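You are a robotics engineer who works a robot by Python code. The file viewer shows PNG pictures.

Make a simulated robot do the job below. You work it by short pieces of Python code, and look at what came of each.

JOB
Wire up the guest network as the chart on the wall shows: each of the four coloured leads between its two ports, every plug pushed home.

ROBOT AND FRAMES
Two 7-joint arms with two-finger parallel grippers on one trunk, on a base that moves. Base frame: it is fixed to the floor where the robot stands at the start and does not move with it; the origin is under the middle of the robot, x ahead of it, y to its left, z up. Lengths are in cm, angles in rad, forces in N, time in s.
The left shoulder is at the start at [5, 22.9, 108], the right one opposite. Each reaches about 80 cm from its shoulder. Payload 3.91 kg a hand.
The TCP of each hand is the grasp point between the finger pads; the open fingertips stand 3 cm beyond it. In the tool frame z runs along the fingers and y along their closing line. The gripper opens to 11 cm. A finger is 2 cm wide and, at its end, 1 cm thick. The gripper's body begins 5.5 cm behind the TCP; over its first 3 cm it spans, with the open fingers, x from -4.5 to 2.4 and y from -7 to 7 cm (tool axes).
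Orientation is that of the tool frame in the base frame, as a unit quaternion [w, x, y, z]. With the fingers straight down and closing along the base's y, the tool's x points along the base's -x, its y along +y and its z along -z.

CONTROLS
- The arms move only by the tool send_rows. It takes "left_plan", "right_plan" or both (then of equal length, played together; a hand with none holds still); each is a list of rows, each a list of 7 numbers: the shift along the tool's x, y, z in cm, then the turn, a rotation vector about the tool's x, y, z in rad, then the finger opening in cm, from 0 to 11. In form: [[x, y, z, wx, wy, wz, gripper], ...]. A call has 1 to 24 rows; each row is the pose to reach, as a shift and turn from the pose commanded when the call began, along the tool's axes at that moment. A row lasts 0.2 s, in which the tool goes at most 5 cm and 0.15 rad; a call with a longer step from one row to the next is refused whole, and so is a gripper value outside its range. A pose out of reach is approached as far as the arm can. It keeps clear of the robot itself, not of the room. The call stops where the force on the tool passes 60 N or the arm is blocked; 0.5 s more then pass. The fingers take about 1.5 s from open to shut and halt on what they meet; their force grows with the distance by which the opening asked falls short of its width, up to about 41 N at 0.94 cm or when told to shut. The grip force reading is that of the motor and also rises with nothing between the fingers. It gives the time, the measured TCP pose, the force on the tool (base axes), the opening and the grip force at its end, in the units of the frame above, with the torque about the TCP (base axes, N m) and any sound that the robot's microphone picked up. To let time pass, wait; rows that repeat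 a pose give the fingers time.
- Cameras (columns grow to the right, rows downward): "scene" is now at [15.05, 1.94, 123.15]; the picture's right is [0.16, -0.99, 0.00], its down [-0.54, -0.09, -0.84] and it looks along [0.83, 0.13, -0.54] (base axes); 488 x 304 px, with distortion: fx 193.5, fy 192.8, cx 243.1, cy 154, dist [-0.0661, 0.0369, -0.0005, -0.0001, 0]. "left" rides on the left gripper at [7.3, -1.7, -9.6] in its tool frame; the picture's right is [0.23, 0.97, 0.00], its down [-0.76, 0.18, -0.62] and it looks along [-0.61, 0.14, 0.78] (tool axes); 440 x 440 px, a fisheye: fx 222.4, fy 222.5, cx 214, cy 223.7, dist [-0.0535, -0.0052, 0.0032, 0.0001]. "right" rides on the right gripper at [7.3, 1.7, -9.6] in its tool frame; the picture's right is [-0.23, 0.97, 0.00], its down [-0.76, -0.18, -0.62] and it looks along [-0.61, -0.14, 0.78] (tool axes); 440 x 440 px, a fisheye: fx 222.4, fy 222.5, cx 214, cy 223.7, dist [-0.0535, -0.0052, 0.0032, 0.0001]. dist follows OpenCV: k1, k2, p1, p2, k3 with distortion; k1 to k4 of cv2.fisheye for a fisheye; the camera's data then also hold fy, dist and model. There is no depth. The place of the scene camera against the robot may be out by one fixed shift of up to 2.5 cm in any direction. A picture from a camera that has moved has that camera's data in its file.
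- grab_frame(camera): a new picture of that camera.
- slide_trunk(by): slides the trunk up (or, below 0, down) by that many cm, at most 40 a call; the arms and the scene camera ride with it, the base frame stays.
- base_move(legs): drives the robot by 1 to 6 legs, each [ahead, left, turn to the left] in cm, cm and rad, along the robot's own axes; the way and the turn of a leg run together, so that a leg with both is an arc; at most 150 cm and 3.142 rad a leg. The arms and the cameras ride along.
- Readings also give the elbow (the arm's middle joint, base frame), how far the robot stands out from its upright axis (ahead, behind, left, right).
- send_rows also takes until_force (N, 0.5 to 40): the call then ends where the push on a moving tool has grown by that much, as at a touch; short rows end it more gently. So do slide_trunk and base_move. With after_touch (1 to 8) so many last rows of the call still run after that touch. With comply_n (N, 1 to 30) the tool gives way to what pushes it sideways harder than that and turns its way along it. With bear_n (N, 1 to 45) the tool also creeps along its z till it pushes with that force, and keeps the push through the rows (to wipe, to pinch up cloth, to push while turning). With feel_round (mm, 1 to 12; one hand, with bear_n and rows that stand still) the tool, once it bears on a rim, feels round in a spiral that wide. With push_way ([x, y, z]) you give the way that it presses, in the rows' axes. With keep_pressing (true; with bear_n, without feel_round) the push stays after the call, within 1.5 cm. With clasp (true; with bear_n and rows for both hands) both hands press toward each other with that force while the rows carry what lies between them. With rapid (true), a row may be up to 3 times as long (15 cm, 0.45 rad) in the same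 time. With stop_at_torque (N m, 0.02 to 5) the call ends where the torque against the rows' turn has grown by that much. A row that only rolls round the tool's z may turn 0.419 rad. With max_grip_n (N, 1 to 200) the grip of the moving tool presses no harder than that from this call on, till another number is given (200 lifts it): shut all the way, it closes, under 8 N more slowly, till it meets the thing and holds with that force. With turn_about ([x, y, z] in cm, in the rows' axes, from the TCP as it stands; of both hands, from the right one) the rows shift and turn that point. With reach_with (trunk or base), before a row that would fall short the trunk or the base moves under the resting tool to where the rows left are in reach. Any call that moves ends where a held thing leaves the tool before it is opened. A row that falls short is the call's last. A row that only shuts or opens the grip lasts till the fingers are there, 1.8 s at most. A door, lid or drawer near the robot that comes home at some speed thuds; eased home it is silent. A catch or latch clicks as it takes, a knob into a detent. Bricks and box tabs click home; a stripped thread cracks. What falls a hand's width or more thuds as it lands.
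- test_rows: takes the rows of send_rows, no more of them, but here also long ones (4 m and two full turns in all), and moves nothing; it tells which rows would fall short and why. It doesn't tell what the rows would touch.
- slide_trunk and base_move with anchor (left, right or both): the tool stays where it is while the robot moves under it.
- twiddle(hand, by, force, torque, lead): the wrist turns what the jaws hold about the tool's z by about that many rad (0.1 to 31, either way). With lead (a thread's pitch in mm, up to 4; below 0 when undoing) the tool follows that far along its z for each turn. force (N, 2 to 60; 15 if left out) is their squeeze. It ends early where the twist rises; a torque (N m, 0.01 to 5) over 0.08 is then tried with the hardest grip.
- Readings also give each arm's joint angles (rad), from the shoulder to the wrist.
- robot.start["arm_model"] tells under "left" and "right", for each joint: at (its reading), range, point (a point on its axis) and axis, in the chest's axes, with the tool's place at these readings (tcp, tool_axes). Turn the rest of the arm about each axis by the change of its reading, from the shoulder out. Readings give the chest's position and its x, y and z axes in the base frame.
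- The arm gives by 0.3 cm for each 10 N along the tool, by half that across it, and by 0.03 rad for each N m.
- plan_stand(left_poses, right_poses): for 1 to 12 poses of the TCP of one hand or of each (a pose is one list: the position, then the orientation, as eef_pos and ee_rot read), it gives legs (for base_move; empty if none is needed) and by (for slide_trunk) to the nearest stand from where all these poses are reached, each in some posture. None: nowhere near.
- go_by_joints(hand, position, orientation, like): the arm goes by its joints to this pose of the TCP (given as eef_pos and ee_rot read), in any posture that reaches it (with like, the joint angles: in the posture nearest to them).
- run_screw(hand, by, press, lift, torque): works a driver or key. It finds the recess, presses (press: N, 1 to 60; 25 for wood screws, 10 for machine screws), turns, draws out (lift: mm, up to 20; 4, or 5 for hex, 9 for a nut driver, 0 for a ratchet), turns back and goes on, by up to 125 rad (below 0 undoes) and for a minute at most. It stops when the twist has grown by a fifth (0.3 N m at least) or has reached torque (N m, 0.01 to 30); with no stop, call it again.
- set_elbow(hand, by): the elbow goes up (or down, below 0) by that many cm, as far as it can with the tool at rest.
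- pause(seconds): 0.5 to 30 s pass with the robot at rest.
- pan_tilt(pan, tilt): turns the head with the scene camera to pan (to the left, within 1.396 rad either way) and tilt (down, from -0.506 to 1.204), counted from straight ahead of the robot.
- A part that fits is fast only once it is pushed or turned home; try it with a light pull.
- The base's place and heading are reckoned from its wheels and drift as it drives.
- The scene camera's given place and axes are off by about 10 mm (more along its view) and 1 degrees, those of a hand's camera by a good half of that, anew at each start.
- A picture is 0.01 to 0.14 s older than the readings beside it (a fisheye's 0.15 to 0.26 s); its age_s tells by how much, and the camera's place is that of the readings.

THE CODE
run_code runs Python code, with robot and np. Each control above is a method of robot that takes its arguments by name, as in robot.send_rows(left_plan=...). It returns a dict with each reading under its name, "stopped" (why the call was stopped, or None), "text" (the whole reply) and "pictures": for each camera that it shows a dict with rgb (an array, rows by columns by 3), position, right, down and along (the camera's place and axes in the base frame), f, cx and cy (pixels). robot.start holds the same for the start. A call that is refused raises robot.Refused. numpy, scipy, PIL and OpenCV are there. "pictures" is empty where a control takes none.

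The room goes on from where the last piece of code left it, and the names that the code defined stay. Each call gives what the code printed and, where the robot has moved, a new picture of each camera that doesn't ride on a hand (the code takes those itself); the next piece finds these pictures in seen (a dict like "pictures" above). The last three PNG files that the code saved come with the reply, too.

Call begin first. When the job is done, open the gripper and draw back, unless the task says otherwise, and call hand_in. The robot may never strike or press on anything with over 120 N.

Request:
begin()

```text
The code runs in /workdir/runs/start0.
clock: 0.0
left_eef_pos: [37.65, 17.9, 114.39]
left_ee_rot: [0.0, 0.0, 1.0, 0.0]
left_force: [-0.1, -1.2, 0.8]
left_torque: [0.0, -0.02, 0.02]
left_opening: 11.01
left_gripper_force: 0.0
left_joint angles: [2.056, 0.733, -1.339, 1.775, -1.063, 2.011, -1.941]
left_elbow: [26.23, 42.18, 119.63]
right_eef_pos: [32.34, -13.71, 115.39]
right_ee_rot: [0.0, -0.001, 1.0, 0.0]
right_force: [-0.2, -0.4, 1.3]
right_torque: [0.01, -0.02, -0.01]
right_opening: 11.0
right_gripper_force: 0.0
right_joint angles: [2.053, 0.648, -1.218, 1.883, -0.951, 2.011, -1.691]
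right_elbow: [27.66, -40.26, 120.74]
trunk travel left (down, up): [-30.0, 20.3]
robot x, y, heading: [-0.15, -0.21, -0.002]
stands out: [42.1, 29.5, 48.9, 46.7]
chest position: [-0.0, 0.0, 108.02]
chest axes: [[1.0, 0.0, 0.0], [0.0, 1.0, 0.0], [0.0, 0.0, 1.0]]
head pan, tilt: [0.159, 0.576]
at 0 s; pictures: scene
```

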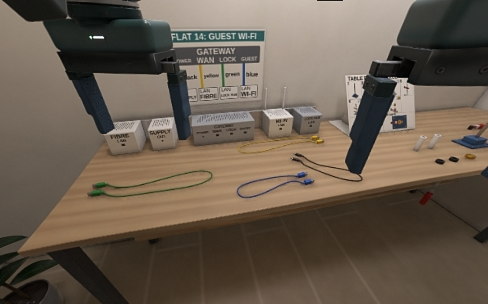

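```python
from PIL import Image
import cv2, json
print(robot.start.keys())
print(robot.start['text'] if 'text' in robot.start else '')
print(robot.start['arm_model'])
def save(p,name,scale=2,crop=None):
    im=Image.fromarray(p['rgb'])
    if crop: im=im.crop(crop)
    im=im.resize((int(im.width*scale),int(im.height*scale)),Image.LANCZOS)
    im.save(name)
r=robot.grab_frame(camera='scene'); print(r.keys()); p=r['pictures']['scene']; print({k:v for k,v in p.items() if k!='rgb'})
save(p,'s.png',3)
for c in ['left','right']:
    r=robot.grab_frame(camera=c); p=r['pictures'][c]; print({k:v for k,v in p.items() if k!='rgb'}); save(p,c+'.png',2)
```

```text
dict_keys(['stopped', 'text', 'clock', 'left_eef_pos', 'left_ee_rot', 'left_force', 'left_torque', 'left_opening', 'left_gripper_force', 'left_joint angles', 'left_elbow', 'right_eef_pos', 'right_ee_rot', 'right_force', 'right_torque', 'right_opening', 'right_gripper_force', 'right_joint angles', 'right_elbow', 'trunk travel left (down, up)', 'robot x, y, heading', 'stands out', 'chest position', 'chest axes', 'head pan, tilt', 'pictures', 'arm_model'])
clock: 0.0
left_eef_pos: [37.65, 17.9, 114.39]
left_ee_rot: [0.0, 0.0, 1.0, 0.0]
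left_force: [-0.1, -1.2, 0.8]
left_torque: [0.0, -0.02, 0.02]
left_opening: 11.01
left_gripper_force: 0.0
left_joint angles: [2.056, 0.733, -1.339, 1.775, -1.063, 2.011, -1.941]
left_elbow: [26.23, 42.18, 119.63]
right_eef_pos: [32.34, -13.71, 115.39]
right_ee_rot: [0.0, -0.001, 1.0, 0.0]
right_force: [-0.2, -0.4, 1.3]
right_torque: [0.01, -0.02, -0.01]
right_opening: 11.0
right_gripper_force: 0.0
right_joint angles: [2.053, 0.648, -1.218, 1.883, -0.951, 2.011, -1.691]
right_elbow: [27.66, -40.26, 120.74]
trunk travel left (down, up): [-30.0, 20.3]
robot x, y, heading: [-0.15, -0.21, -0.002]
stands out: [42.1, 29.5, 48.9, 46.7]
chest position: [-0.0, 0.0, 108.02]
chest axes: [[1.0, 0.0, 0.0], [0.0, 1.0, 0.0], [0.0, 0.0, 1.0]]
head pan, tilt: [0.159, 0.576]
{'left': {'at': [2.05547, 0.73374, -1.33902, 1.7757, -1.06256, 2.00992, -1.94011], 'range': [[-1.15192, 2.96706], [-0.40143, 2.56563], [-2.56563, 2.56563], [0.03491, 2.51327], [-2.86234, 2.86234], [-2.00713, 2.00713], [-3.00197, 3.00197]], 'point': [[5.0, 16.46, 0.0], [5.0, 22.9, 0.0], [11.11, 29.13, 3.22], [26.31, 42.21, 11.74], [30.92, 35.13, 16.71], [37.57, 17.91, 25.4], [37.58, 17.91, 19.9]], 'axis': [[0.0, -1.0, 0.0], [-0.4659, 0.0, 0.8848], [-0.6571, -0.6697, -0.346], [0.5896, -0.1706, -0.7895], [-0.3261, 0.844, -0.4259], [0.9325, 0.3612, 0.0019], [-0.002, 0.0001, 1.0]], 'slides': [False, False, False, False, False, False, False], 'tcp': [37.61, 17.91, 6.4], 'tool_axes': [[-1.0, -0.0003, -0.002], [-0.0003, 1.0, -0.0001], [0.002, -0.0001, -1.0]]}, 'right': {'at': [2.05251, 0.64699, -1.21911, 1.88269, -0.95033, 2.00992, -1.69053], 'range': [[-1.15192, 2.96706], [-0.40143, 2.56563], [-2.56563, 2.56563], [0.03491, 2.51327], [-2.86234, 2.86234], [-2.00713, 2.00713], [-3.00197, 3.00197]], 'point': [[5.0, -16.46, 0.0],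 [5.0, -22.9, 0.0], [11.58, -28.51, 3.44], [27.6, -40.09, 12.59], [30.2, -32.16, 17.74], [32.42, -13.84, 26.45], [32.42, -13.83, 20.95]], 'axis': [[0.0, -1.0, 0.0], [0.4632, 0.0, -0.8862], [0.7071, -0.6029, 0.3696], [-0.619, -0.2749, 0.7357], [0.1085, 0.8978, 0.4268], [-0.9928, 0.1201, -0.0002], [0.0004, 0.0017, -1.0]], 'slides': [False, False, False, False, False, False, False], 'tcp': [32.42, -13.81, 7.45], 'tool_axes': [[-1.0, 0.0007, -0.0004], [0.0007, 1.0, 0.0017], [0.0004, 0.0017, -1.0]]}}
dict_keys(['stopped', 'text', 'taken', 'pictures'])
{'position': array([ 15.05,   1.94, 123.15]), 'right': array([ 0.1584, -0.9874,  0.    ]), 'down': array([-0.5371, -0.0862, -0.8391]), 'along': array([ 0.8285,  0.133 , -0.544 ]), 'f': 193.5, 'cx': 243.1, 'cy': 154.0, 'fy': 192.8, 'dist': array([-0.0661,  0.0369, -0.0005, -0.0001,  0.    ]), 'model': 'radial', 'age_s': 0.025}
{'position': array([ 30.3 ,  16.28, 124.01]), 'right': array([-2.276e-01,  9.738e-01, -3.000e-04]), 'down': array([0.7603, 0.178 , 0.6247]), 'along': array([ 0.6084,  0.1419, -0.7808]), 'f': 222.4, 'cx': 214.0, 'cy': 223.7, 'fy': 222.5, 'dist': array([-0.0535, -0.0052,  0.0032,  0.0001]), 'model': 'fisheye', 'age_s': 0.217}
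{'position': array([ 25.14, -12.12, 125.12]), 'right': array([0.2275, 0.9738, 0.0016]), 'down': array([ 0.7618, -0.179 ,  0.6227]), 'along': array([ 0.6066, -0.1404, -0.7825]), 'f': 222.4, 'cx': 214.0, 'cy': 223.7, 'fy': 222.5, 'dist': array([-0.0535, -0.0052,  0.0032,  0.0001]), 'model': 'fisheye', 'age_s': 0.157}
at 0 s; pictures: s.png, left.png, right.png
```

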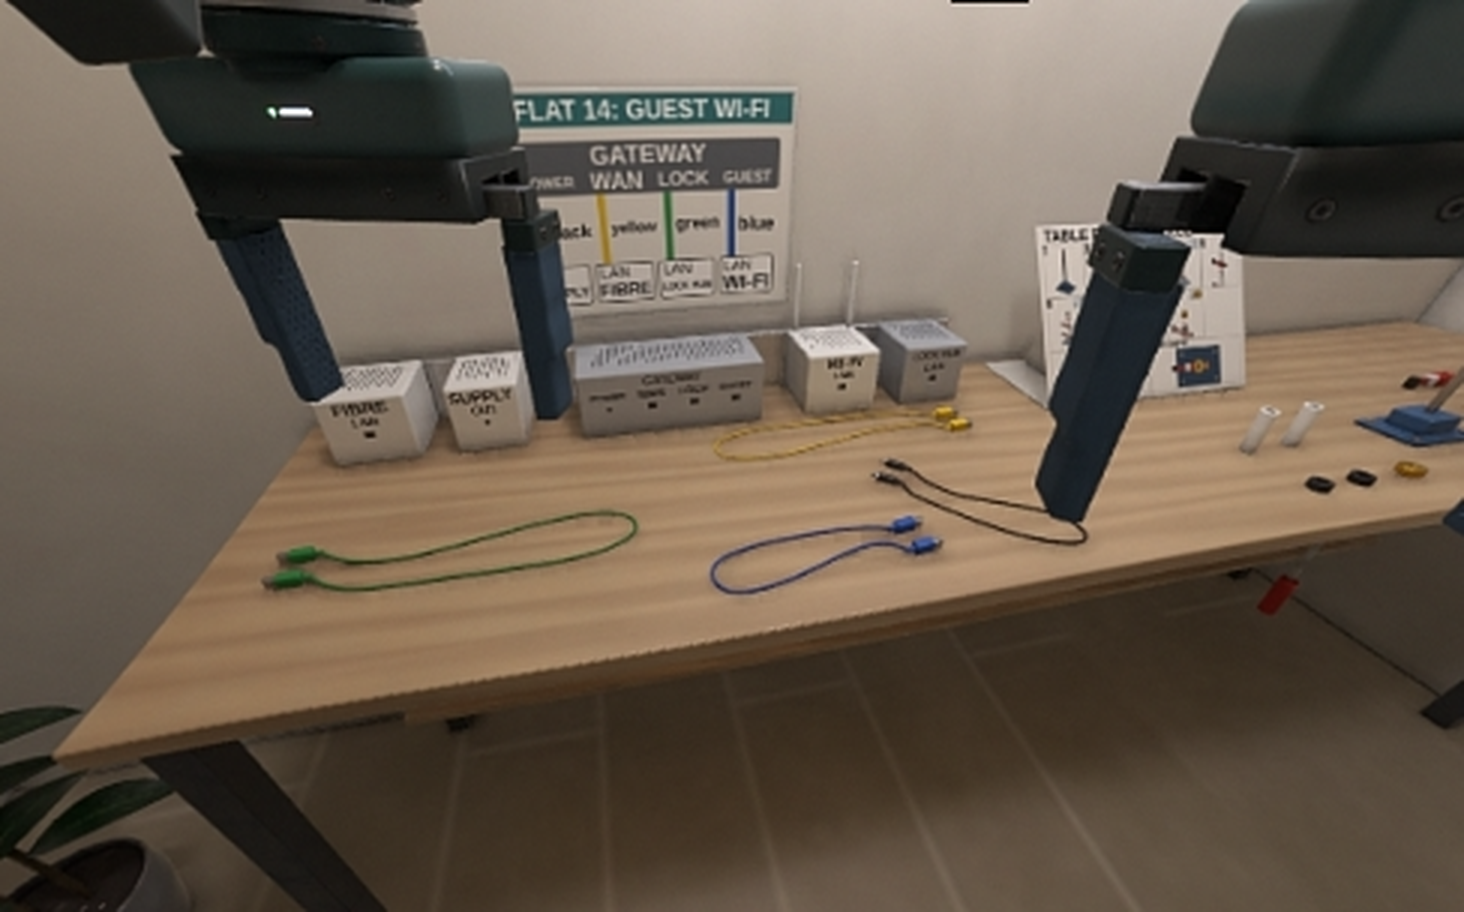

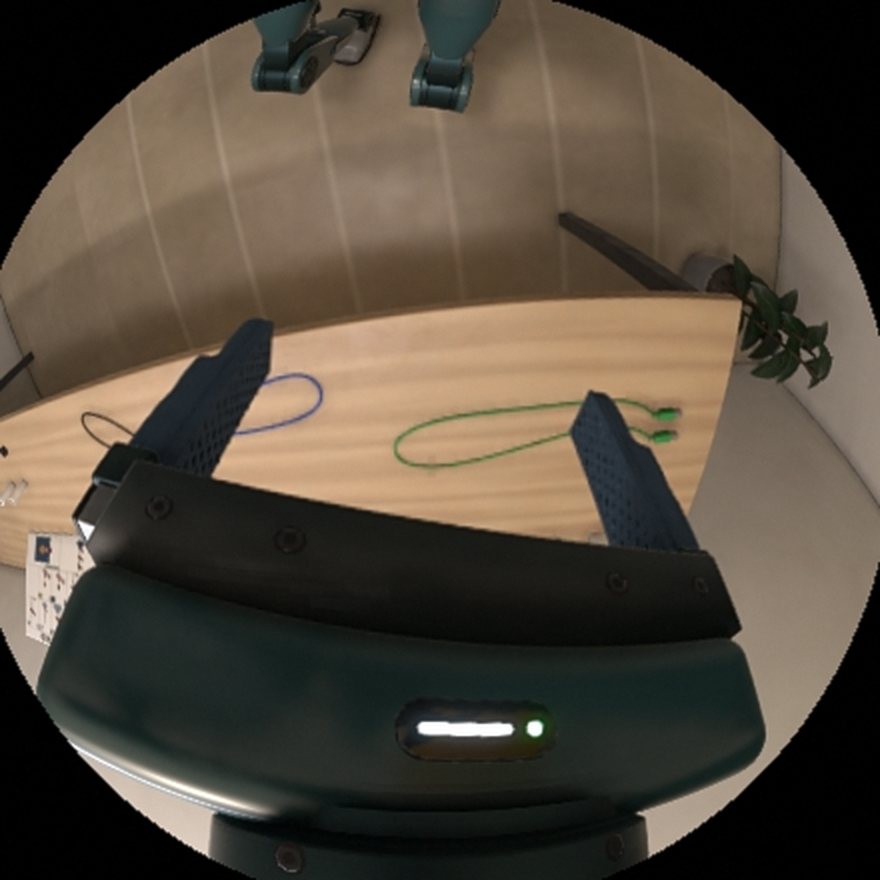

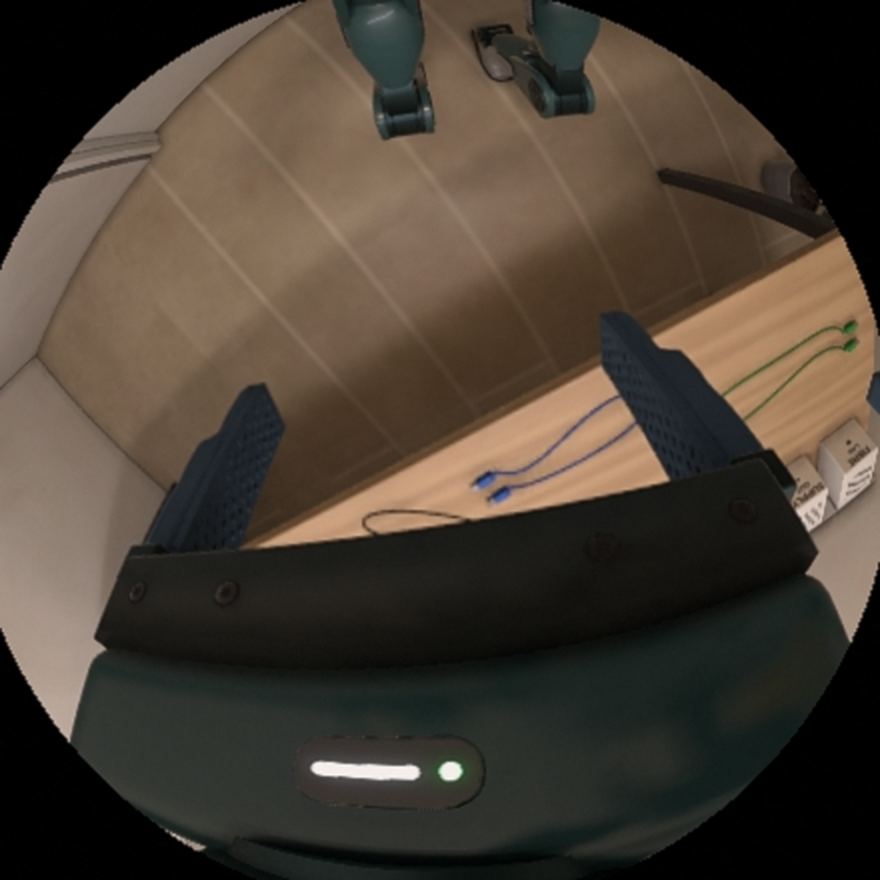

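```python
from scipy.spatial.transform import Rotation as Rot
def Rq(q): return Rot.from_quat([q[1],q[2],q[3],q[0]]).as_matrix()
def qR(R):
    q=Rot.from_matrix(R).as_quat(); return [q[3],q[0],q[1],q[2]]
def Kof(p): return np.array([[p['f'],0,p['cx']],[0,p['fy'],p['cy']],[0,0,1.]])
def Rc(p): return np.array([p['right'],p['down'],p['along']]).T
def ray(p,u,v):
    pt=np.array([[[u,v]]],float)
    if p['model']=='fisheye':
        xd=(u-p['cx'])/p['f']; yd=(v-p['cy'])/p['fy']; td=np.hypot(xd,yd); k=p['dist']; t=td
        for i in range(20):
            t=td/(1+k[0]*t**2+k[1]*t**4+k[2]*t**6+k[3]*t**8)
        d=np.array([np.sin(t)*xd/max(td,1e-9),np.sin(t)*yd/max(td,1e-9),np.cos(t)])
    else:
        n=cv2.undistortPoints(pt,Kof(p),np.array(p['dist']))[0,0]; d=np.array([n[0],n[1],1.])
    d=Rc(p)@d; return d/np.linalg.norm(d)
def proj(p,X):
    X=np.atleast_2d(np.array(X,float)); c=(X-p['position'])@Rc(p)
    k=p['dist']
    if p['model']=='fisheye':
        r=np.hypot(c[:,0],c[:,1]); t=np.arctan2(r,c[:,2]); td=t*(1+k[0]*t**2+k[1]*t**4+k[2]*t**6+k[3]*t**8)
        x=td*c[:,0]/np.maximum(r,1e-9); y=td*c[:,1]/np.maximum(r,1e-9)
    else:
        a=c[:,0]/c[:,2]; b=c[:,1]/c[:,2]; r2=a*a+b*b; rad=1+k[0]*r2+k[1]*r2**2+k[4]*r2**3
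        x=a*rad+2*k[2]*a*b+k[3]*(r2+2*a*a); y=b*rad+k[2]*(r2+2*b*b)+2*k[3]*a*b
    return np.stack([p['f']*x+p['cx'],p['fy']*y+p['cy']],1)
def onz(p,u,v,z):
    d=ray(p,u,v); return p['position']+d*(z-p['position'][2])/d[2]
def onplane(p,u,v,P0,n):
    d=ray(p,u,v); n=np.array(n,float); return p['position']+d*((np.array(P0)-p['position'])@n)/(d@n)
def tri(obs):
    A=np.zeros((3,3)); b=np.zeros(3)
    for p,u,v in obs:
        d=ray(p,u,v); M=np.eye(3)-np.outer(d,d); A+=M; b+=M@p['position']
    X=np.linalg.solve(A,b)
    return X,[np.round(proj(p,X)[0]-[u,v],1) for p,u,v in obs]
def grab(c): return robot.grab_frame(camera=c)['pictures'][c]
S0=grab('scene');L0=grab('left');R0=grab('right')
f=lambda u,v,s:((u+.5)/s-.5,(v+.5)/s-.5)
print(tri([(S0,*f(288,579,3)),(L0,*f(665,414,2)),(R0,*f(850,327,2))]))
print(tri([(S0,*f(302,554,3)),(L0,*f(662,437,2)),(R0,*f(850,346,2))]))
print(tri([(S0,*f(923,546,3)),(R0,*f(486,480,2))]))
print(tri([(S0,*f(905,524,3)),(R0,*f(502,494,2))]))
np.set_printoptions(precision=3,suppress=True)
```

```text
(array([51.62897509, 55.204769  , 79.26006334]), [array([ 3.6, -0.2]), array([ 2.6, -0.6]), array([0.4, 0.1])])
(array([55.73585136, 57.35485806, 78.77035013]), [array([3.2, 0.2]), array([ 2.2, -0.2]), array([ 0.5, -0.1])])
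(array([ 73.32862891, -13.65965859,  74.37270027]), [array([0.7, 1.2]), array([1.1, 1.1])])
(array([ 76.05069776, -11.50618847,  75.4341357 ]), [array([0.8, 1.3]), array([1.3, 1.3])])
at 0 s; pictures: none, as the robot has not moved
```

```python
for z in (75,):
  for n,(u,v) in dict(cornerFL=(55,755),edge1=(700,627),edge2=(1400,497),cornerBL=(312,430),fibreL=(337,465),fibreR=(425,457),supL=(462,451),supR=(528,445),gwL=(583,437),gwR=(762,420),wifiL=(806,414),wifiR=(872,408),lockL=(902,405),lockR=(958,399),g1=(288,579),g2=(302,554),gloop=(636,525),b1=(923,546),b2=(905,524),bloop=(712,575),k1=(885,478),k2=(895,465),kloop=(1085,535),y1=(960,425),y2=(943,413),yloop=(715,450),sheet=(1050,408)).items():
    print(n,onz(S0,*f(u,v,3),z))
```

```text
cornerFL [33.288 63.762 75.   ]
edge1 [56.053 11.79  75.   ]
edge2 [ 94.564 -81.878  75.   ]
cornerBL [87.277 86.32  75.   ]
fibreL [78.11  73.873 75.   ]
fibreR [82.465 61.442 75.   ]
supL [85.07  56.539 75.   ]
supR [88.491 46.803 75.   ]
gwL [92.33  38.896 75.   ]
gwR [102.744  10.485  75.   ]
wifiL [106.169   3.096  75.   ]
wifiR [110.398  -8.528  75.   ]
lockL [112.508 -14.01   75.   ]
lockR [116.772 -24.649  75.   ]
g1 [54.885 61.597 75.   ]
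g2 [59.068 63.362 75.   ]
gloop [71.611 23.543 75.   ]
b1 [ 73.206 -13.256  75.   ]
b2 [ 77.37  -11.391  75.   ]
bloop [64.035 11.984 75.   ]
k1 [87.961 -9.43  75.   ]
k2 [ 91.797 -11.17   75.   ]
kloop [ 78.595 -34.626  75.   ]
y1 [106.481 -23.289  75.   ]
y2 [110.541 -21.015  75.   ]
yloop [91.739 16.699 75.   ]
sheet [115.859 -40.935  75.   ]
at 0 s; pictures: none, as the robot has not moved
```

```python
ST=dict(robot.start)
def upd(r):
    global ST
    for k,v in r.items():
        if k not in('pictures',): ST[k]=v
    return r
def pose(h): return np.array(ST[h+'_eef_pos'],float),Rq(ST[h+'_ee_rot'])
def brief(r,h=None):
    s='t=%.1f stop=%s'%(r['clock'],r['stopped'])
    for a in ([h] if h else ['left','right']):
        if a+'_eef_pos' in r: s+='\n %s pos %s F %s open %.2f gf %.1f J %s'%(a,r[a+'_eef_pos'],r[a+'_force'],r[a+'_opening'],r[a+'_gripper_force'],r[a+'_joint angles'])
    print(s)
th=0.39
u=np.array([np.cos(th),np.sin(th)]); v=np.array([-np.sin(th),np.cos(th)])
r=upd(robot.base_move(legs=[[0,0,th]])); print(r['text'])
r=upd(robot.base_move(legs=[[17,-15,0]])); print(r['text'])
r=upd(robot.pan_tilt(pan=0,tilt=0.5))
S1=grab('scene'); save(S1,'s.png',3)
```

```text
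clock: 1.7
left_eef_pos: [28.11, 30.75, 114.43]
left_ee_rot: [0.0, -0.192, 0.981, 0.0]
left_force: [0.6, -0.4, 0.2]
left_torque: [0.0, 0.02, 0.01]
left_opening: 11.01
left_gripper_force: 0.1
left_joint angles: [2.056, 0.735, -1.339, 1.777, -1.063, 2.009, -1.941]
left_elbow: [8.42, 49.02, 119.8]
right_eef_pos: [35.28, -0.54, 115.46]
right_ee_rot: [0.0, -0.192, 0.981, 0.0]
right_force: [-0.1, -0.2, -0.6]
right_torque: [0.0, 0.01, 0.02]
right_opening: 11.0
right_gripper_force: 0.0
right_joint angles: [2.053, 0.648, -1.22, 1.881, -0.949, 2.011, -1.691]
right_elbow: [40.75, -26.76, 120.68]
trunk travel left (down, up): [-30.0, 20.3]
robot x, y, heading: [-0.11, -0.05, 0.391]
stands out: [42.1, 29.5, 48.9, 46.8]
chest position: [0.01, -0.01, 108.02]
chest axes: [[0.9263, 0.3769, 0.0], [-0.3769, 0.9263, 0.0001], [0.0001, -0.0001, 1.0]]
head pan, tilt: [0.159, 0.576]
clock: 3.8
left_eef_pos: [49.19, 23.05, 114.42]
left_ee_rot: [0.001, -0.194, 0.981, 0.0]
left_force: [-0.4, -0.3, 0.4]
left_torque: [0.01, -0.02, 0.01]
left_opening: 11.01
left_gripper_force: 0.1
left_joint angles: [2.056, 0.733, -1.339, 1.775, -1.063, 2.011, -1.941]
left_elbow: [29.62, 41.02, 119.74]
right_eef_pos: [56.42, -8.27, 115.51]
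right_ee_rot: [0.0, -0.192, 0.981, 0.0]
right_force: [0.0, 0.1, 0.5]
right_torque: [-0.03, 0.04, -0.02]
right_opening: 11.0
right_gripper_force: 0.1
right_joint angles: [2.053, 0.648, -1.218, 1.883, -0.949, 2.011, -1.691]
right_elbow: [61.93, -34.62, 120.77]
trunk travel left (down, up): [-30.0, 20.3]
robot x, y, heading: [21.04, -7.39, 0.381]
stands out: [42.1, 29.5, 48.9, 46.7]
chest position: [21.16, -7.77, 107.92]
chest axes: [[0.9256, 0.3786, 0.0005], [-0.3786, 0.9256, -0.0004], [-0.0006, 0.0002, 1.0]]
head pan, tilt: [0.159, 0.574]
at 5 s; pictures: scene, s.png
```

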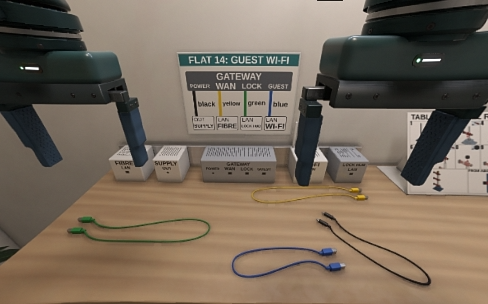

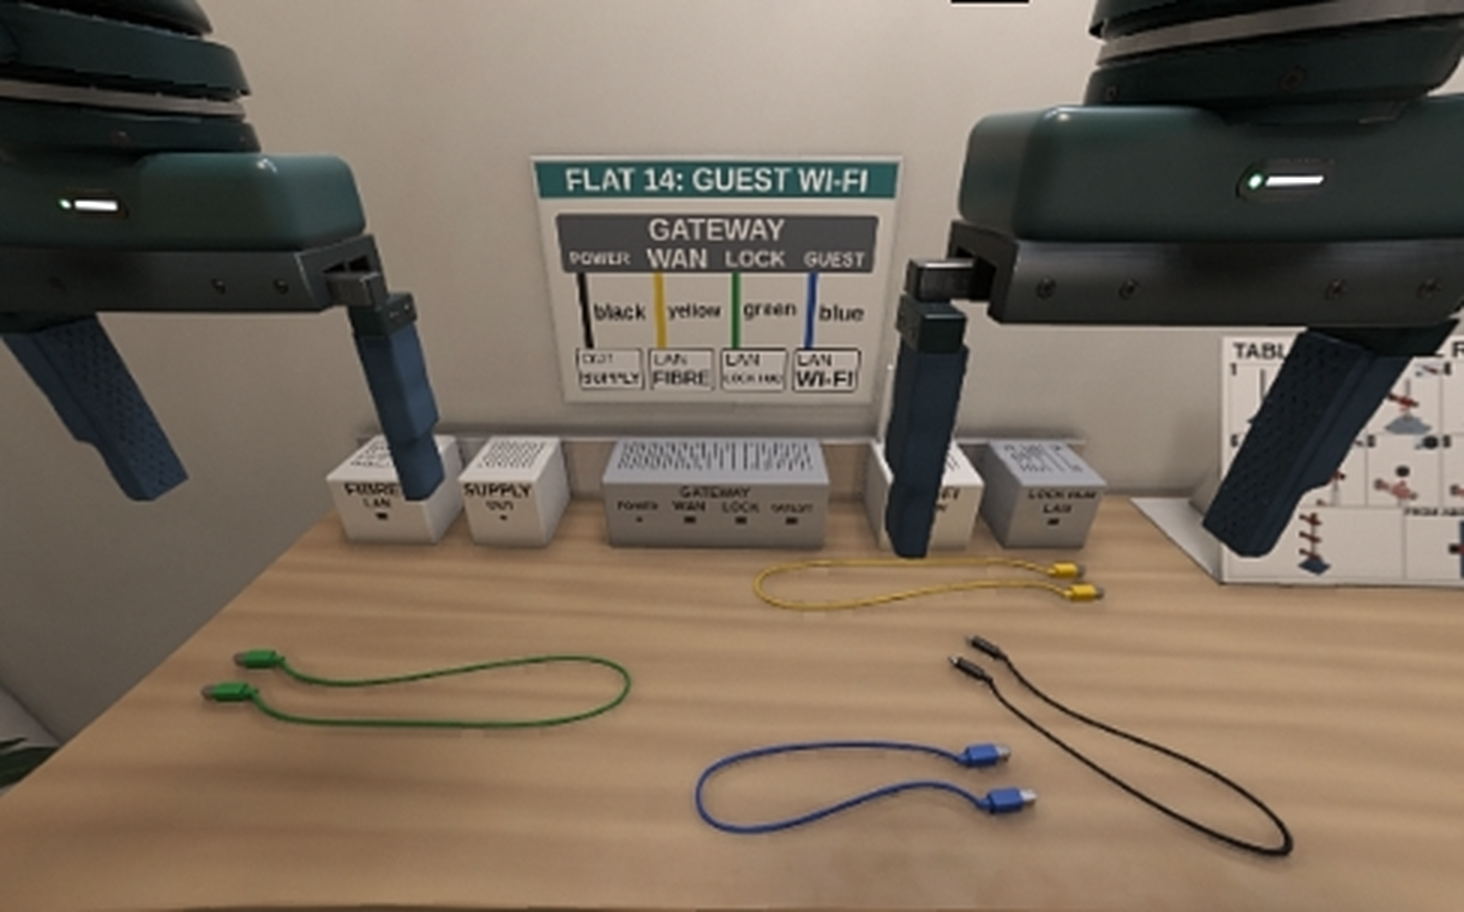

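```python
lib = r'''
TH=0.385
def Rz(a): return Rot.from_rotvec([0,0,a]).as_matrix()
def Ry(a): return Rot.from_rotvec([0,a,0]).as_matrix()
def Rx(a): return Rot.from_rotvec([a,0,0]).as_matrix()
def W(): return Rz(TH)
RD=np.diag([-1.,1,-1])
def ori(yaw=0,pitch=0,roll=0): return Rz(np.radians(yaw))@Ry(-np.radians(pitch))@RD@Rz(np.radians(roll))
def toT(p):
    p=dict(p)
    for k in('position','right','down','along'): p[k]=W().T@np.array(p[k],float)
    return p
def grab(c):
    p=toT(robot.grab_frame(camera=c)['pictures'][c]); p['cam']=c
    if c!='scene': p['tcp']=pose(c); p['open']=ST[c+'_opening']
    return p
def pose(h): return W().T@np.array(ST[h+'_eef_pos'],float),W().T@Rq(ST[h+'_ee_rot'])
def force(h): return W().T@np.array(ST[h+'_force'],float)
def chest(): return W().T@np.array(ST['chest position'],float),W().T@np.array(ST['chest axes'],float).T
def ypr(R):
    y=R[:,1]; yaw=np.degrees(np.arctan2(-y[0],y[1])); M=Rz(-np.radians(yaw))@R
    return np.array([yaw,np.degrees(np.arctan2(M[0,2],-M[2,2])),np.degrees(np.arcsin(y[2]))])
def show(h=None):
    for a in ([h] if h else ['left','right']):
        P,R=pose(a)
        print(' %s P %s ypr %s F %s open %.2f gf %.1f J %s elbow %s'%(a,P.round(2),ypr(R).round(1),force(a).round(1),ST[a+'_opening'],ST[a+'_gripper_force'],np.round(ST[a+'_joint angles'],2),(W().T@np.array(ST[a+'_elbow'])).round(0)))
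    print(' t',ST['clock'],'stopped',ST['stopped'],'chest',chest()[0].round(1),{k:v for k,v in LAST.items() if 'sound' in k or 'heard' in k})
LAST={}
def upd(r):
    global LAST
    LAST=r
    for k,v in r.items():
        if k!='pictures': ST[k]=v
    return r
GRIP={'left':11.,'right':11.}
def mkrows(h,wps,step=3.0,astep=0.12,P0=None,R0=None):
    if P0 is None: P0,R0=pose(h)
    rows=[];Pa,Ra=P0,R0
    for Pb,Rb,g in wps:
        Pb=np.array(Pb,float)
        rv=Rot.from_matrix(Ra.T@Rb).as_rotvec()
        n=max(1,int(np.ceil(max(np.linalg.norm(Pb-Pa)/step,np.linalg.norm(rv)/astep))))
        for i in range(1,n+1):
            P=Pa+(Pb-Pa)*i/n; R=Ra@Rot.from_rotvec(rv*i/n).as_matrix()
            rows.append((P,R,g))
        Pa,Ra=Pb,Rb
    return rows
def rel(rows,P0,R0):
    return [list(map(float,list(R0.T@(P-P0))+list(Rot.from_matrix(R0.T@R).as_rotvec())+[g])) for P,R,g in rows]
def go(h,P=None,R=None,g=None,step=3.0,astep=0.12,via=(),**kw):
    P0,R0=pose(h)
    if P is None: P=P0
    if R is None: R=R0
    if g is not None: GRIP[h]=g
    rows=mkrows(h,[(a,b,GRIP[h]) for a,b in via]+[(P,R,GRIP[h])],step,astep)
    while rows:
        ch,rows=rows[:24],rows[24:]
        P0,R0=pose(h)
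        r=upd(robot.send_rows(**{h+'_plan':rel(ch,P0,R0)},**kw))
        if r['stopped']: print('STOP',r['stopped']); break
    return r
def test(h,P,R,via=()):
    P0,R0=pose(h)
    rows=[(np.array(a,float),b,GRIP[h]) for a,b in via]+[(np.array(P,float),R,GRIP[h])]
    r=robot.test_rows(**{h+'_plan':rel(rows,P0,R0)}); return r['text']
AM=robot.start['arm_model']
def fk(h,q,ch=None,pts=False):
    m=AM[h]; R=np.eye(3); t=np.zeros(3); J=[]
    for i in range(7):
        a=np.array(m['axis'][i]); a=a/np.linalg.norm(a); p=np.array(m['point'][i])
        J.append((R@p+t,R@a))
        Ri=Rot.from_rotvec(a*(q[i]-m['at'][i])).as_matrix()
        t=R@(p-Ri@p)+t; R=R@Ri
    P=R@np.array(m['tcp'])+t; Rt=R@np.array(m['tool_axes']).T
    c,C=ch if ch is not None else chest()
    if pts: return C@P+c,C@Rt,[(C@p+c,C@a) for p,a in J]
    return C@P+c,C@Rt
from scipy.optimize import least_squares
def ik(h,P,R,q0=None,ch=None,margin=0.05):
    rg=np.array(AM[h]['range']); lo=rg[:,0]+margin; hi=rg[:,1]-margin
    if q0 is None: q0=ST[h+'_joint angles']
    q0=np.clip(np.array(q0,float),lo+1e-3,hi-1e-3)
    def res(q):
        p,r=fk(h,q,ch); return np.r_[p-P,20*Rot.from_matrix(R.T@r).as_rotvec(),0.05*(q-q0)]
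    s=least_squares(res,q0,bounds=(lo,hi),max_nfev=60)
    return s.x,np.linalg.norm(s.fun[:6])
'''
open('lib.py','w').write(lib); exec(lib)
upd(r); show()
print(fk('left',ST['left_joint angles']),pose('left'))
S1=grab('scene')
for n,(u,v) in dict(fibreL=(347,545),fibreR=(432,545),supL=(472,545),supR=(547,545),gwL=(611,546),gwR=(823,547),wifiL=(880,547),wifiR=(969,547),lockL=(1008,547),lockR=(1084,547),g1=(232,692),g2=(262,658),b1=(1006,800),b2=(982,755),k1=(970,670),k2=(987,648),y1=(1083,593),y2=(1064,571),edge=(300,906)).items():
    print(n,onz(S1,*f(u,v,3),75))
for h in AM: print([np.linalg.norm(np.array(AM[h]['point'][a])-AM[h]['point'][b]).round(1) for a,b in((1,3),(3,5),(5,6))], np.linalg.norm(np.array(AM[h]['point'][5])-AM[h]['tcp']))
```

```text
left P [ 54.33   2.78 114.49] ypr [ 0.3  0.1 -0. ] F [0.4 0.  1. ] open 11.01 gf 0.1 J [ 2.06  0.73 -1.34  1.78 -1.06  2.01 -1.94] elbow [ 43.  27. 120.]
 right P [ 49.28 -28.97 115.54] ypr [0.1 0.  0. ] F [-0.7  0.1 -0.1] open 11.00 gf 0.0 J [ 2.05  0.65 -1.22  1.88 -0.95  2.01 -1.69] elbow [ 44. -55. 121.]
 t 4.9 stopped None chest [ 16.8 -15.1 107.9] {}
(array([ 54.402,   2.909, 114.365]), array([[-1.   , -0.003,  0.002],
       [-0.003,  1.   ,  0.001],
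       [-0.002,  0.001, -1.   ]])) (array([ 54.331,   2.779, 114.49 ]), array([[-1.   , -0.005,  0.002],
       [-0.005,  1.   , -0.   ],
       [-0.002, -0.   , -1.   ]]))
fibreL [97.605 39.831 75.   ]
fibreR [97.8   27.466 75.   ]
supL [97.89  21.692 75.   ]
supR [98.043 10.959 75.   ]
gwL [97.914  1.845 75.   ]
gwR [ 97.811 -27.859  75.   ]
wifiL [ 97.788 -35.873  75.   ]
wifiR [ 97.711 -48.502  75.   ]
lockL [ 97.666 -54.09   75.   ]
lockR [ 97.57  -65.066  75.   ]
g1 [72.175 36.873 75.   ]
g2 [76.714 37.071 75.   ]
b1 [ 61.336 -38.889  75.   ]
b2 [ 65.628 -38.388  75.   ]
k1 [ 75.706 -40.814  75.   ]
k2 [ 78.831 -43.863  75.   ]
y1 [ 87.9   -59.752  75.   ]
y2 [ 92.29 -59.49  75.  ]
edge [53.258 16.889 75.   ]
[np.float64(31.1), np.float64(30.1), np.float64(5.5)] 19.000042105216504
[np.float64(31.1), np.float64(30.1), np.float64(5.5)] 19.000023684195764
at 5 s; pictures: none, as the robot has not moved
```

```python
print(test('right',[60,-39,88],ori(0,15)))
go('right',[60,-39,88],ori(0,15)); show('right')
Ra=grab('right')
def up(p,name,scale=2,crop=None):
    im=Image.fromarray(p['rgb'])
    if crop: im=im.crop(crop)
    im=im.resize((int(im.width*scale),int(im.height*scale)),Image.LANCZOS).rotate(180)
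    im.save(name)
up(Ra,'r.png',2.5)
```

```text
every row is in reach
 right P [ 60.09 -38.86  88.19] ypr [ 0.2 14.9  0. ] F [0.4 0.  0.4] open 11.00 gf 0.0 J [ 1.66  1.06 -1.72  2.12 -1.8   1.36 -2.05] elbow [ 39. -64. 109.]
 t 8.0 stopped None chest [ 16.8 -15.1 108. ] {}
at 8 s; pictures: scene, r.png
```

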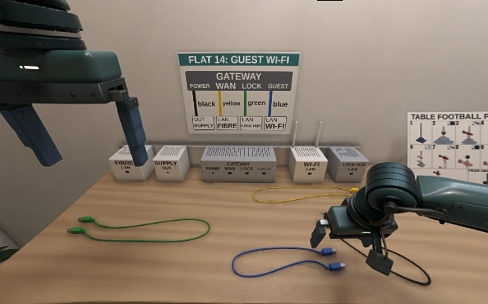

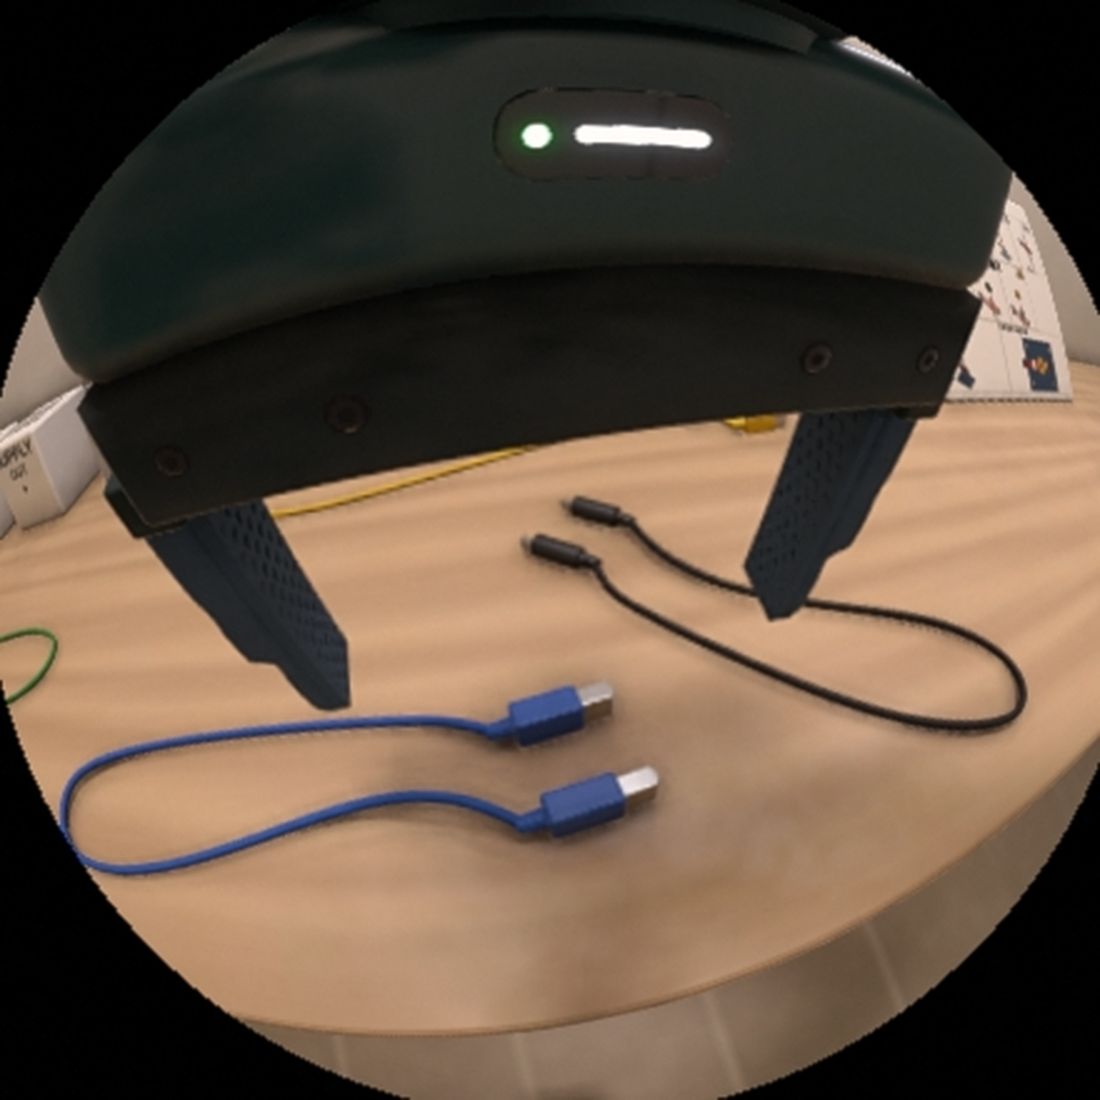

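```python
lib2=r'''
def rect(p,C,ax,ay,wx,wy,ppc=40,grid=None,interp=cv2.INTER_CUBIC):
    # picture of the plane through C spanned by ax (picture right) and ay (picture up)
    C=np.array(C,float);ax=np.array(ax,float);ay=np.array(ay,float)
    nx,ny=int(wx*ppc),int(wy*ppc)
    a=(np.arange(nx)+.5-nx/2)/ppc; b=-(np.arange(ny)+.5-ny/2)/ppc
    A,B=np.meshgrid(a,b); X=C+A[...,None]*ax+B[...,None]*ay
    uv=proj(p,X.reshape(-1,3)).reshape(ny,nx,2).astype(np.float32)
    im=cv2.remap(p['rgb'],uv[...,0],uv[...,1],interp)
    if grid:
        im=im.copy(); c0=C@ax; c1=C@ay
        for t in np.arange(np.ceil((c0-wx/2)/grid)*grid,c0+wx/2,grid):
            x=int(round((t-c0)*ppc+nx/2-.5)); im[:8,max(0,x):x+1]=(255,0,0); cv2.putText(im,'%g'%round(t,1),(x-10,20),0,0.35,(255,0,0),1)
        for t in np.arange(np.ceil((c1-wy/2)/grid)*grid,c1+wy/2,grid):
            y=int(round(-(t-c1)*ppc+ny/2-.5)); im[max(0,y):y+1,:8]=(255,0,0); cv2.putText(im,'%g'%round(t,1),(10,y+4),0,0.35,(255,0,0),1)
    return im
def virt(p,C,w=8,h=6,n=640,upv=(0,0,1)):
    # pinhole view aimed at C, w x h cm there
    C=np.array(C,float); d=C-p['position']; D=np.linalg.norm(d); d/=D
    r=np.cross(d,upv); r/=np.linalg.norm(r); dn=np.cross(d,r)
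    ppc=n/w; im=rect(p,C,r,-dn,w,h,ppc)
    q=dict(position=p['position'],right=r,down=dn,along=d,f=ppc*D,fy=ppc*D,cx=im.shape[1]/2-.5,cy=im.shape[0]/2-.5,dist=np.zeros(5),model='radial',rgb=im,src=p)
    return q
def sv(name,*ims,cols=None):
    ims=[i['rgb'] if isinstance(i,dict) else i for i in ims]
    H=max(i.shape[0] for i in ims); Wd=max(i.shape[1] for i in ims)
    cols=cols or len(ims); rws=int(np.ceil(len(ims)/cols))
    o=np.zeros((H*rws,Wd*cols,3),np.uint8)
    for k,i in enumerate(ims): o[k//cols*H:k//cols*H+i.shape[0],k%cols*Wd:k%cols*Wd+i.shape[1]]=i
    Image.fromarray(o).save(name)
def look(c):
    upd(robot.pause(seconds=0.5)); return grab(c)
'''
open('lib2.py','w').write(lib2); exec(lib2)
go('right',[63,-39,82.5],ori(0,15)); show('right')
Rb=look('right')
go('right',[63,-39,83],ori(50,15)); show('right')
Rcc=look('right')
sv('a.png',virt(Rb,[63,-39,76],12,12,700),virt(Rcc,[63,-39,76],12,12,700))
up(Rcc,'r.png',2)
```

```text
right P [ 62.97 -38.88  82.41] ypr [ 0.1 15.1 -0. ] F [-0.  -0.1  0. ] open 11.00 gf 0.0 J [ 1.53  0.98 -1.77  1.98 -1.92  1.24 -2.07] elbow [ 41. -63. 107.]
 t 9.0 stopped None chest [ 16.8 -15.2 108. ] {}
 right P [ 62.93 -39.19  82.76] ypr [43.8 15.1 -0.1] F [ 0.8 -0.4  0. ] open 11.00 gf 0.1 J [ 1.65  1.03 -1.9   1.92 -1.66  1.05 -3.01] elbow [ 40. -64. 109.]
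 t 11.6 stopped None chest [ 16.9 -15.1 107.9] {}
at 12 s; pictures: scene, a.png, r.png
```

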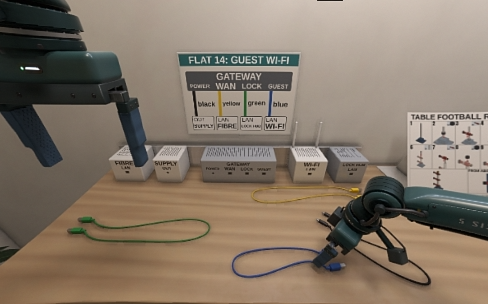

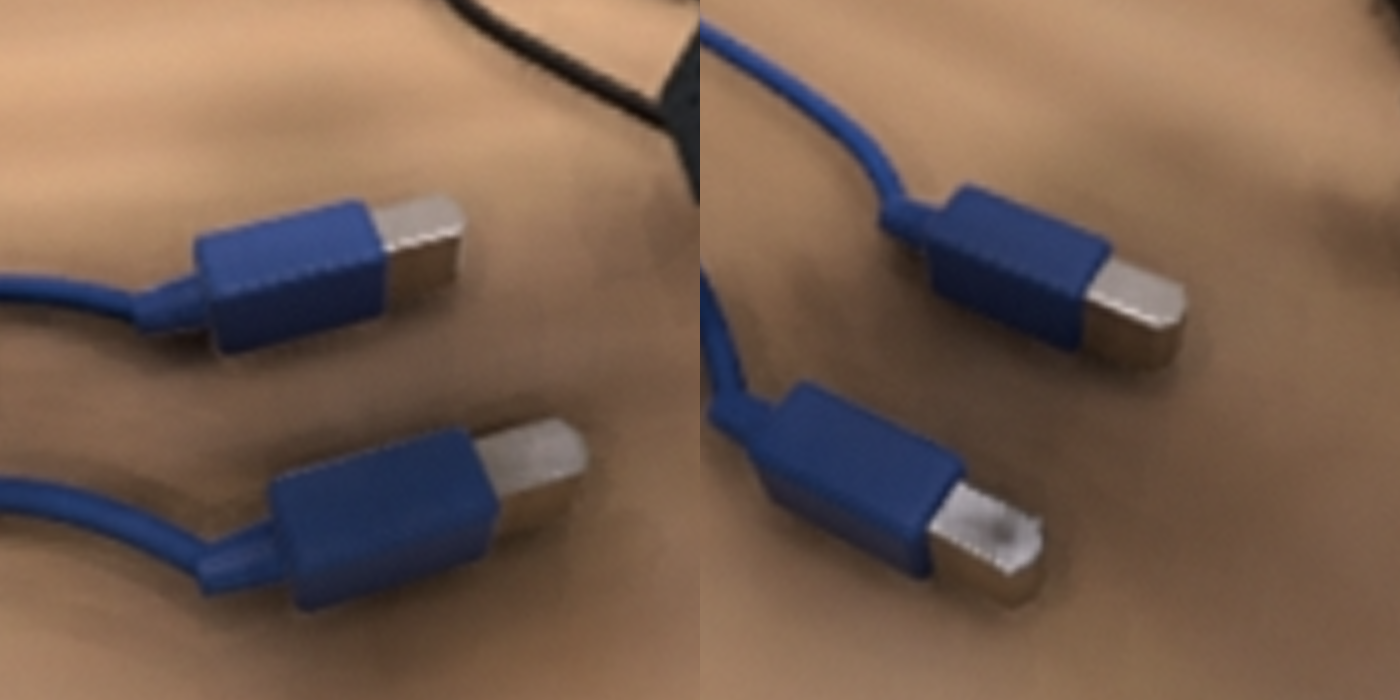

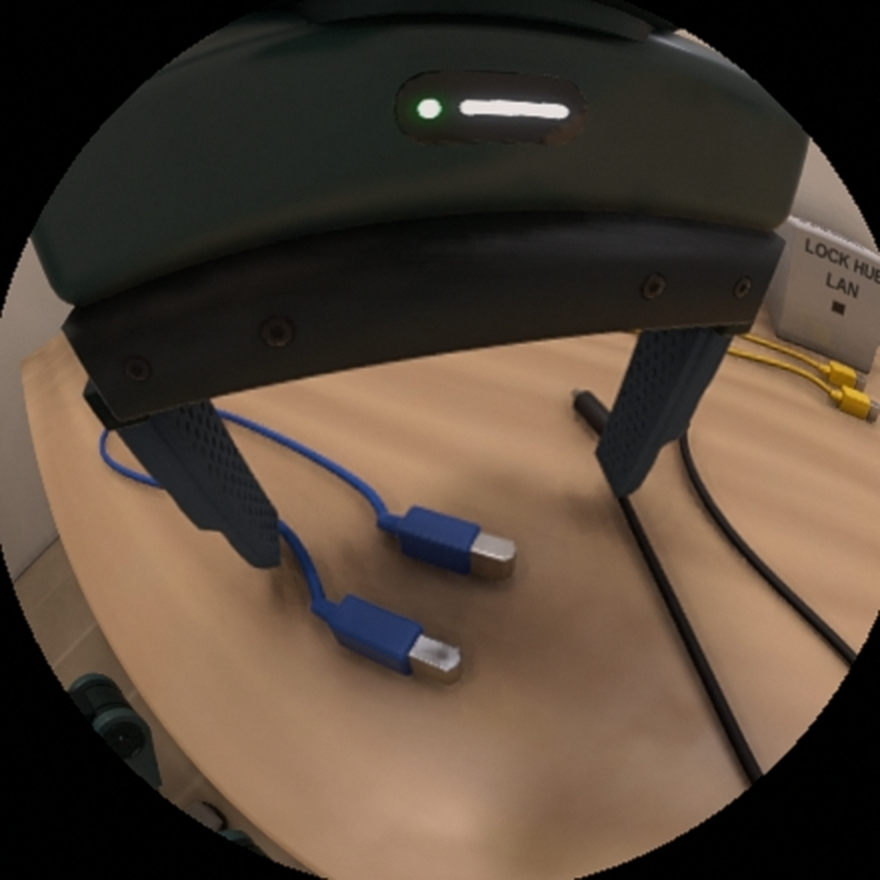

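```python
go('right',[58,-42,98],ori(0,15)); show('right')
go('left',[52,16,100],ori(0,0)); 
go('left',[50,18,96],ori(-50,-25)); show('left')
La=look('left'); up(La,'l.png',2.2)
```

```text
right P [ 58.   -41.93  98.02] ypr [-0.  14.9  0.3] F [-0.1  0.1 -0.1] open 11.00 gf 0.0 J [ 2.01  1.16 -1.77  2.14 -1.52  1.51 -2.17] elbow [ 35. -66. 113.]
 t 13.9 stopped None chest [ 16.7 -15.2 107.6] {}
 left P [49.94 18.04 96.27] ypr [-46.6 -23.4   0.8] F [0.2 0.4 0.9] open 11.01 gf 0.1 J [ 1.89  1.15 -1.74  2.09 -1.36  2.02 -3.01] elbow [ 36.  35. 112.]
 t 18.1 stopped None chest [ 16.8 -15.2 107.9] {}
at 19 s; pictures: scene, l.png
```

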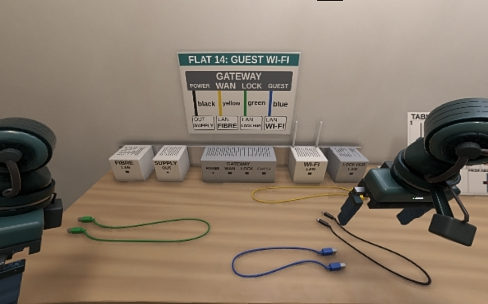

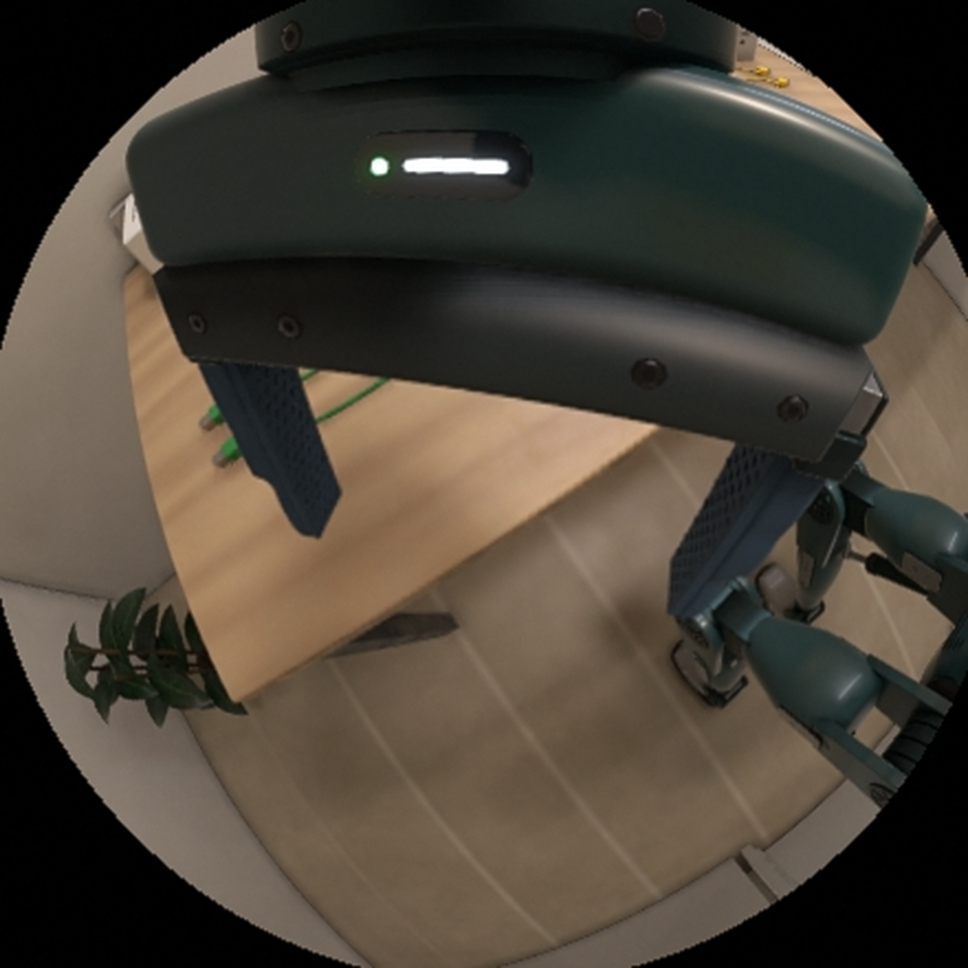

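```python
print(tri([(L0,*f(440,108,2)),(R0,*f(562,115,2))]))
print(tri([(L0,*f(280,92,2)),(R0,*f(405,136,2))]))
fu=lambda u,v,s:(439-((u+.5)/s-.5),439-((v+.5)/s-.5))
# thigh / hip front edge on the plane of the left leg
for uv in [(725,590),(800,625),(870,660),(930,690),(700,640)]:
    print(uv,onplane(La,*fu(*uv,2.2),[0,-15.2+10,0],[0,1,0]))
print(onz(La,*fu(640,432,2.2),75),onz(La,*fu(236,698,2.2),75))
```

```text
(array([19.745, 15.973, 35.774]), [array([-0., -0.]), array([ 0., -0.])])
(array([ 19.932, -15.281,  36.685]), [array([ 0.1, -0.2]), array([0. , 0.2])])
(725, 590) [31.943 -5.2   34.008]
(800, 625) [24.693 -5.2   51.824]
(870, 660) [19.193 -5.2   64.036]
(930, 690) [15.138 -5.2   73.055]
(700, 640) [19.209 -5.2   -2.206]
[52.967  6.217 75.   ] [53.371 44.191 75.   ]
at 19 s; pictures: none, as the robot has not moved
```

```python
go('left',[55,14,100],ori(0,15)); show('left')
r=upd(robot.base_move(legs=[[15,2,0]],until_force=15)); show(); print(r['robot x, y, heading'],r['stands out'])
print(test('right',[88,-22,84],ori(0,35)))
go('right',[88,-22,84],ori(0,35),via=[([80,-30,95],ori(0,25))]); show('right')
Rd=look('right'); up(Rd,'r.png',2.5)
```

```text
left P [ 54.98  14.   100.13] ypr [ 0.4 15.1 -0.3] F [ 0.9 -1.2 -0.4] open 11.01 gf 0.1 J [ 1.97  1.28 -1.62  2.22 -1.49  1.61 -2.2 ] elbow [ 32.  37. 112.]
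 t 20.8 stopped None chest [ 16.8 -15.2 107.9] {}
 left P [ 70.08  15.98 100.01] ypr [ 0.  15.1 -0.1] F [-0.1 -0.3 -0.4] open 11.01 gf 0.0 J [ 1.97  1.28 -1.62  2.21 -1.49  1.61 -2.21] elbow [ 47.  39. 112.]
 right P [ 73.13 -39.83  97.98] ypr [ 0.  14.8  0. ] F [-0.  -0.1 -0.1] open 11.00 gf 0.1 J [ 2.01  1.16 -1.77  2.14 -1.53  1.5  -2.17] elbow [ 50. -64. 114.]
 t 24.4 stopped None chest [ 31.8 -13.2 107.8] {}
[34.54, -0.28, 0.39] [44.0, 29.5, 58.2, 57.0]
every row is in reach
 right P [ 87.91 -22.11  84.13] ypr [ 0.2 35.   0. ] F [ 0.6 -1.2 -0.2] open 11.00 gf 0.0 J [ 1.62  0.47 -1.9   1.7  -2.2   1.12 -1.68] elbow [ 66. -49. 109.]
 t 27.1 stopped None chest [ 31.8 -13.2 107.8] {}
at 28 s; pictures: scene, r.png
```

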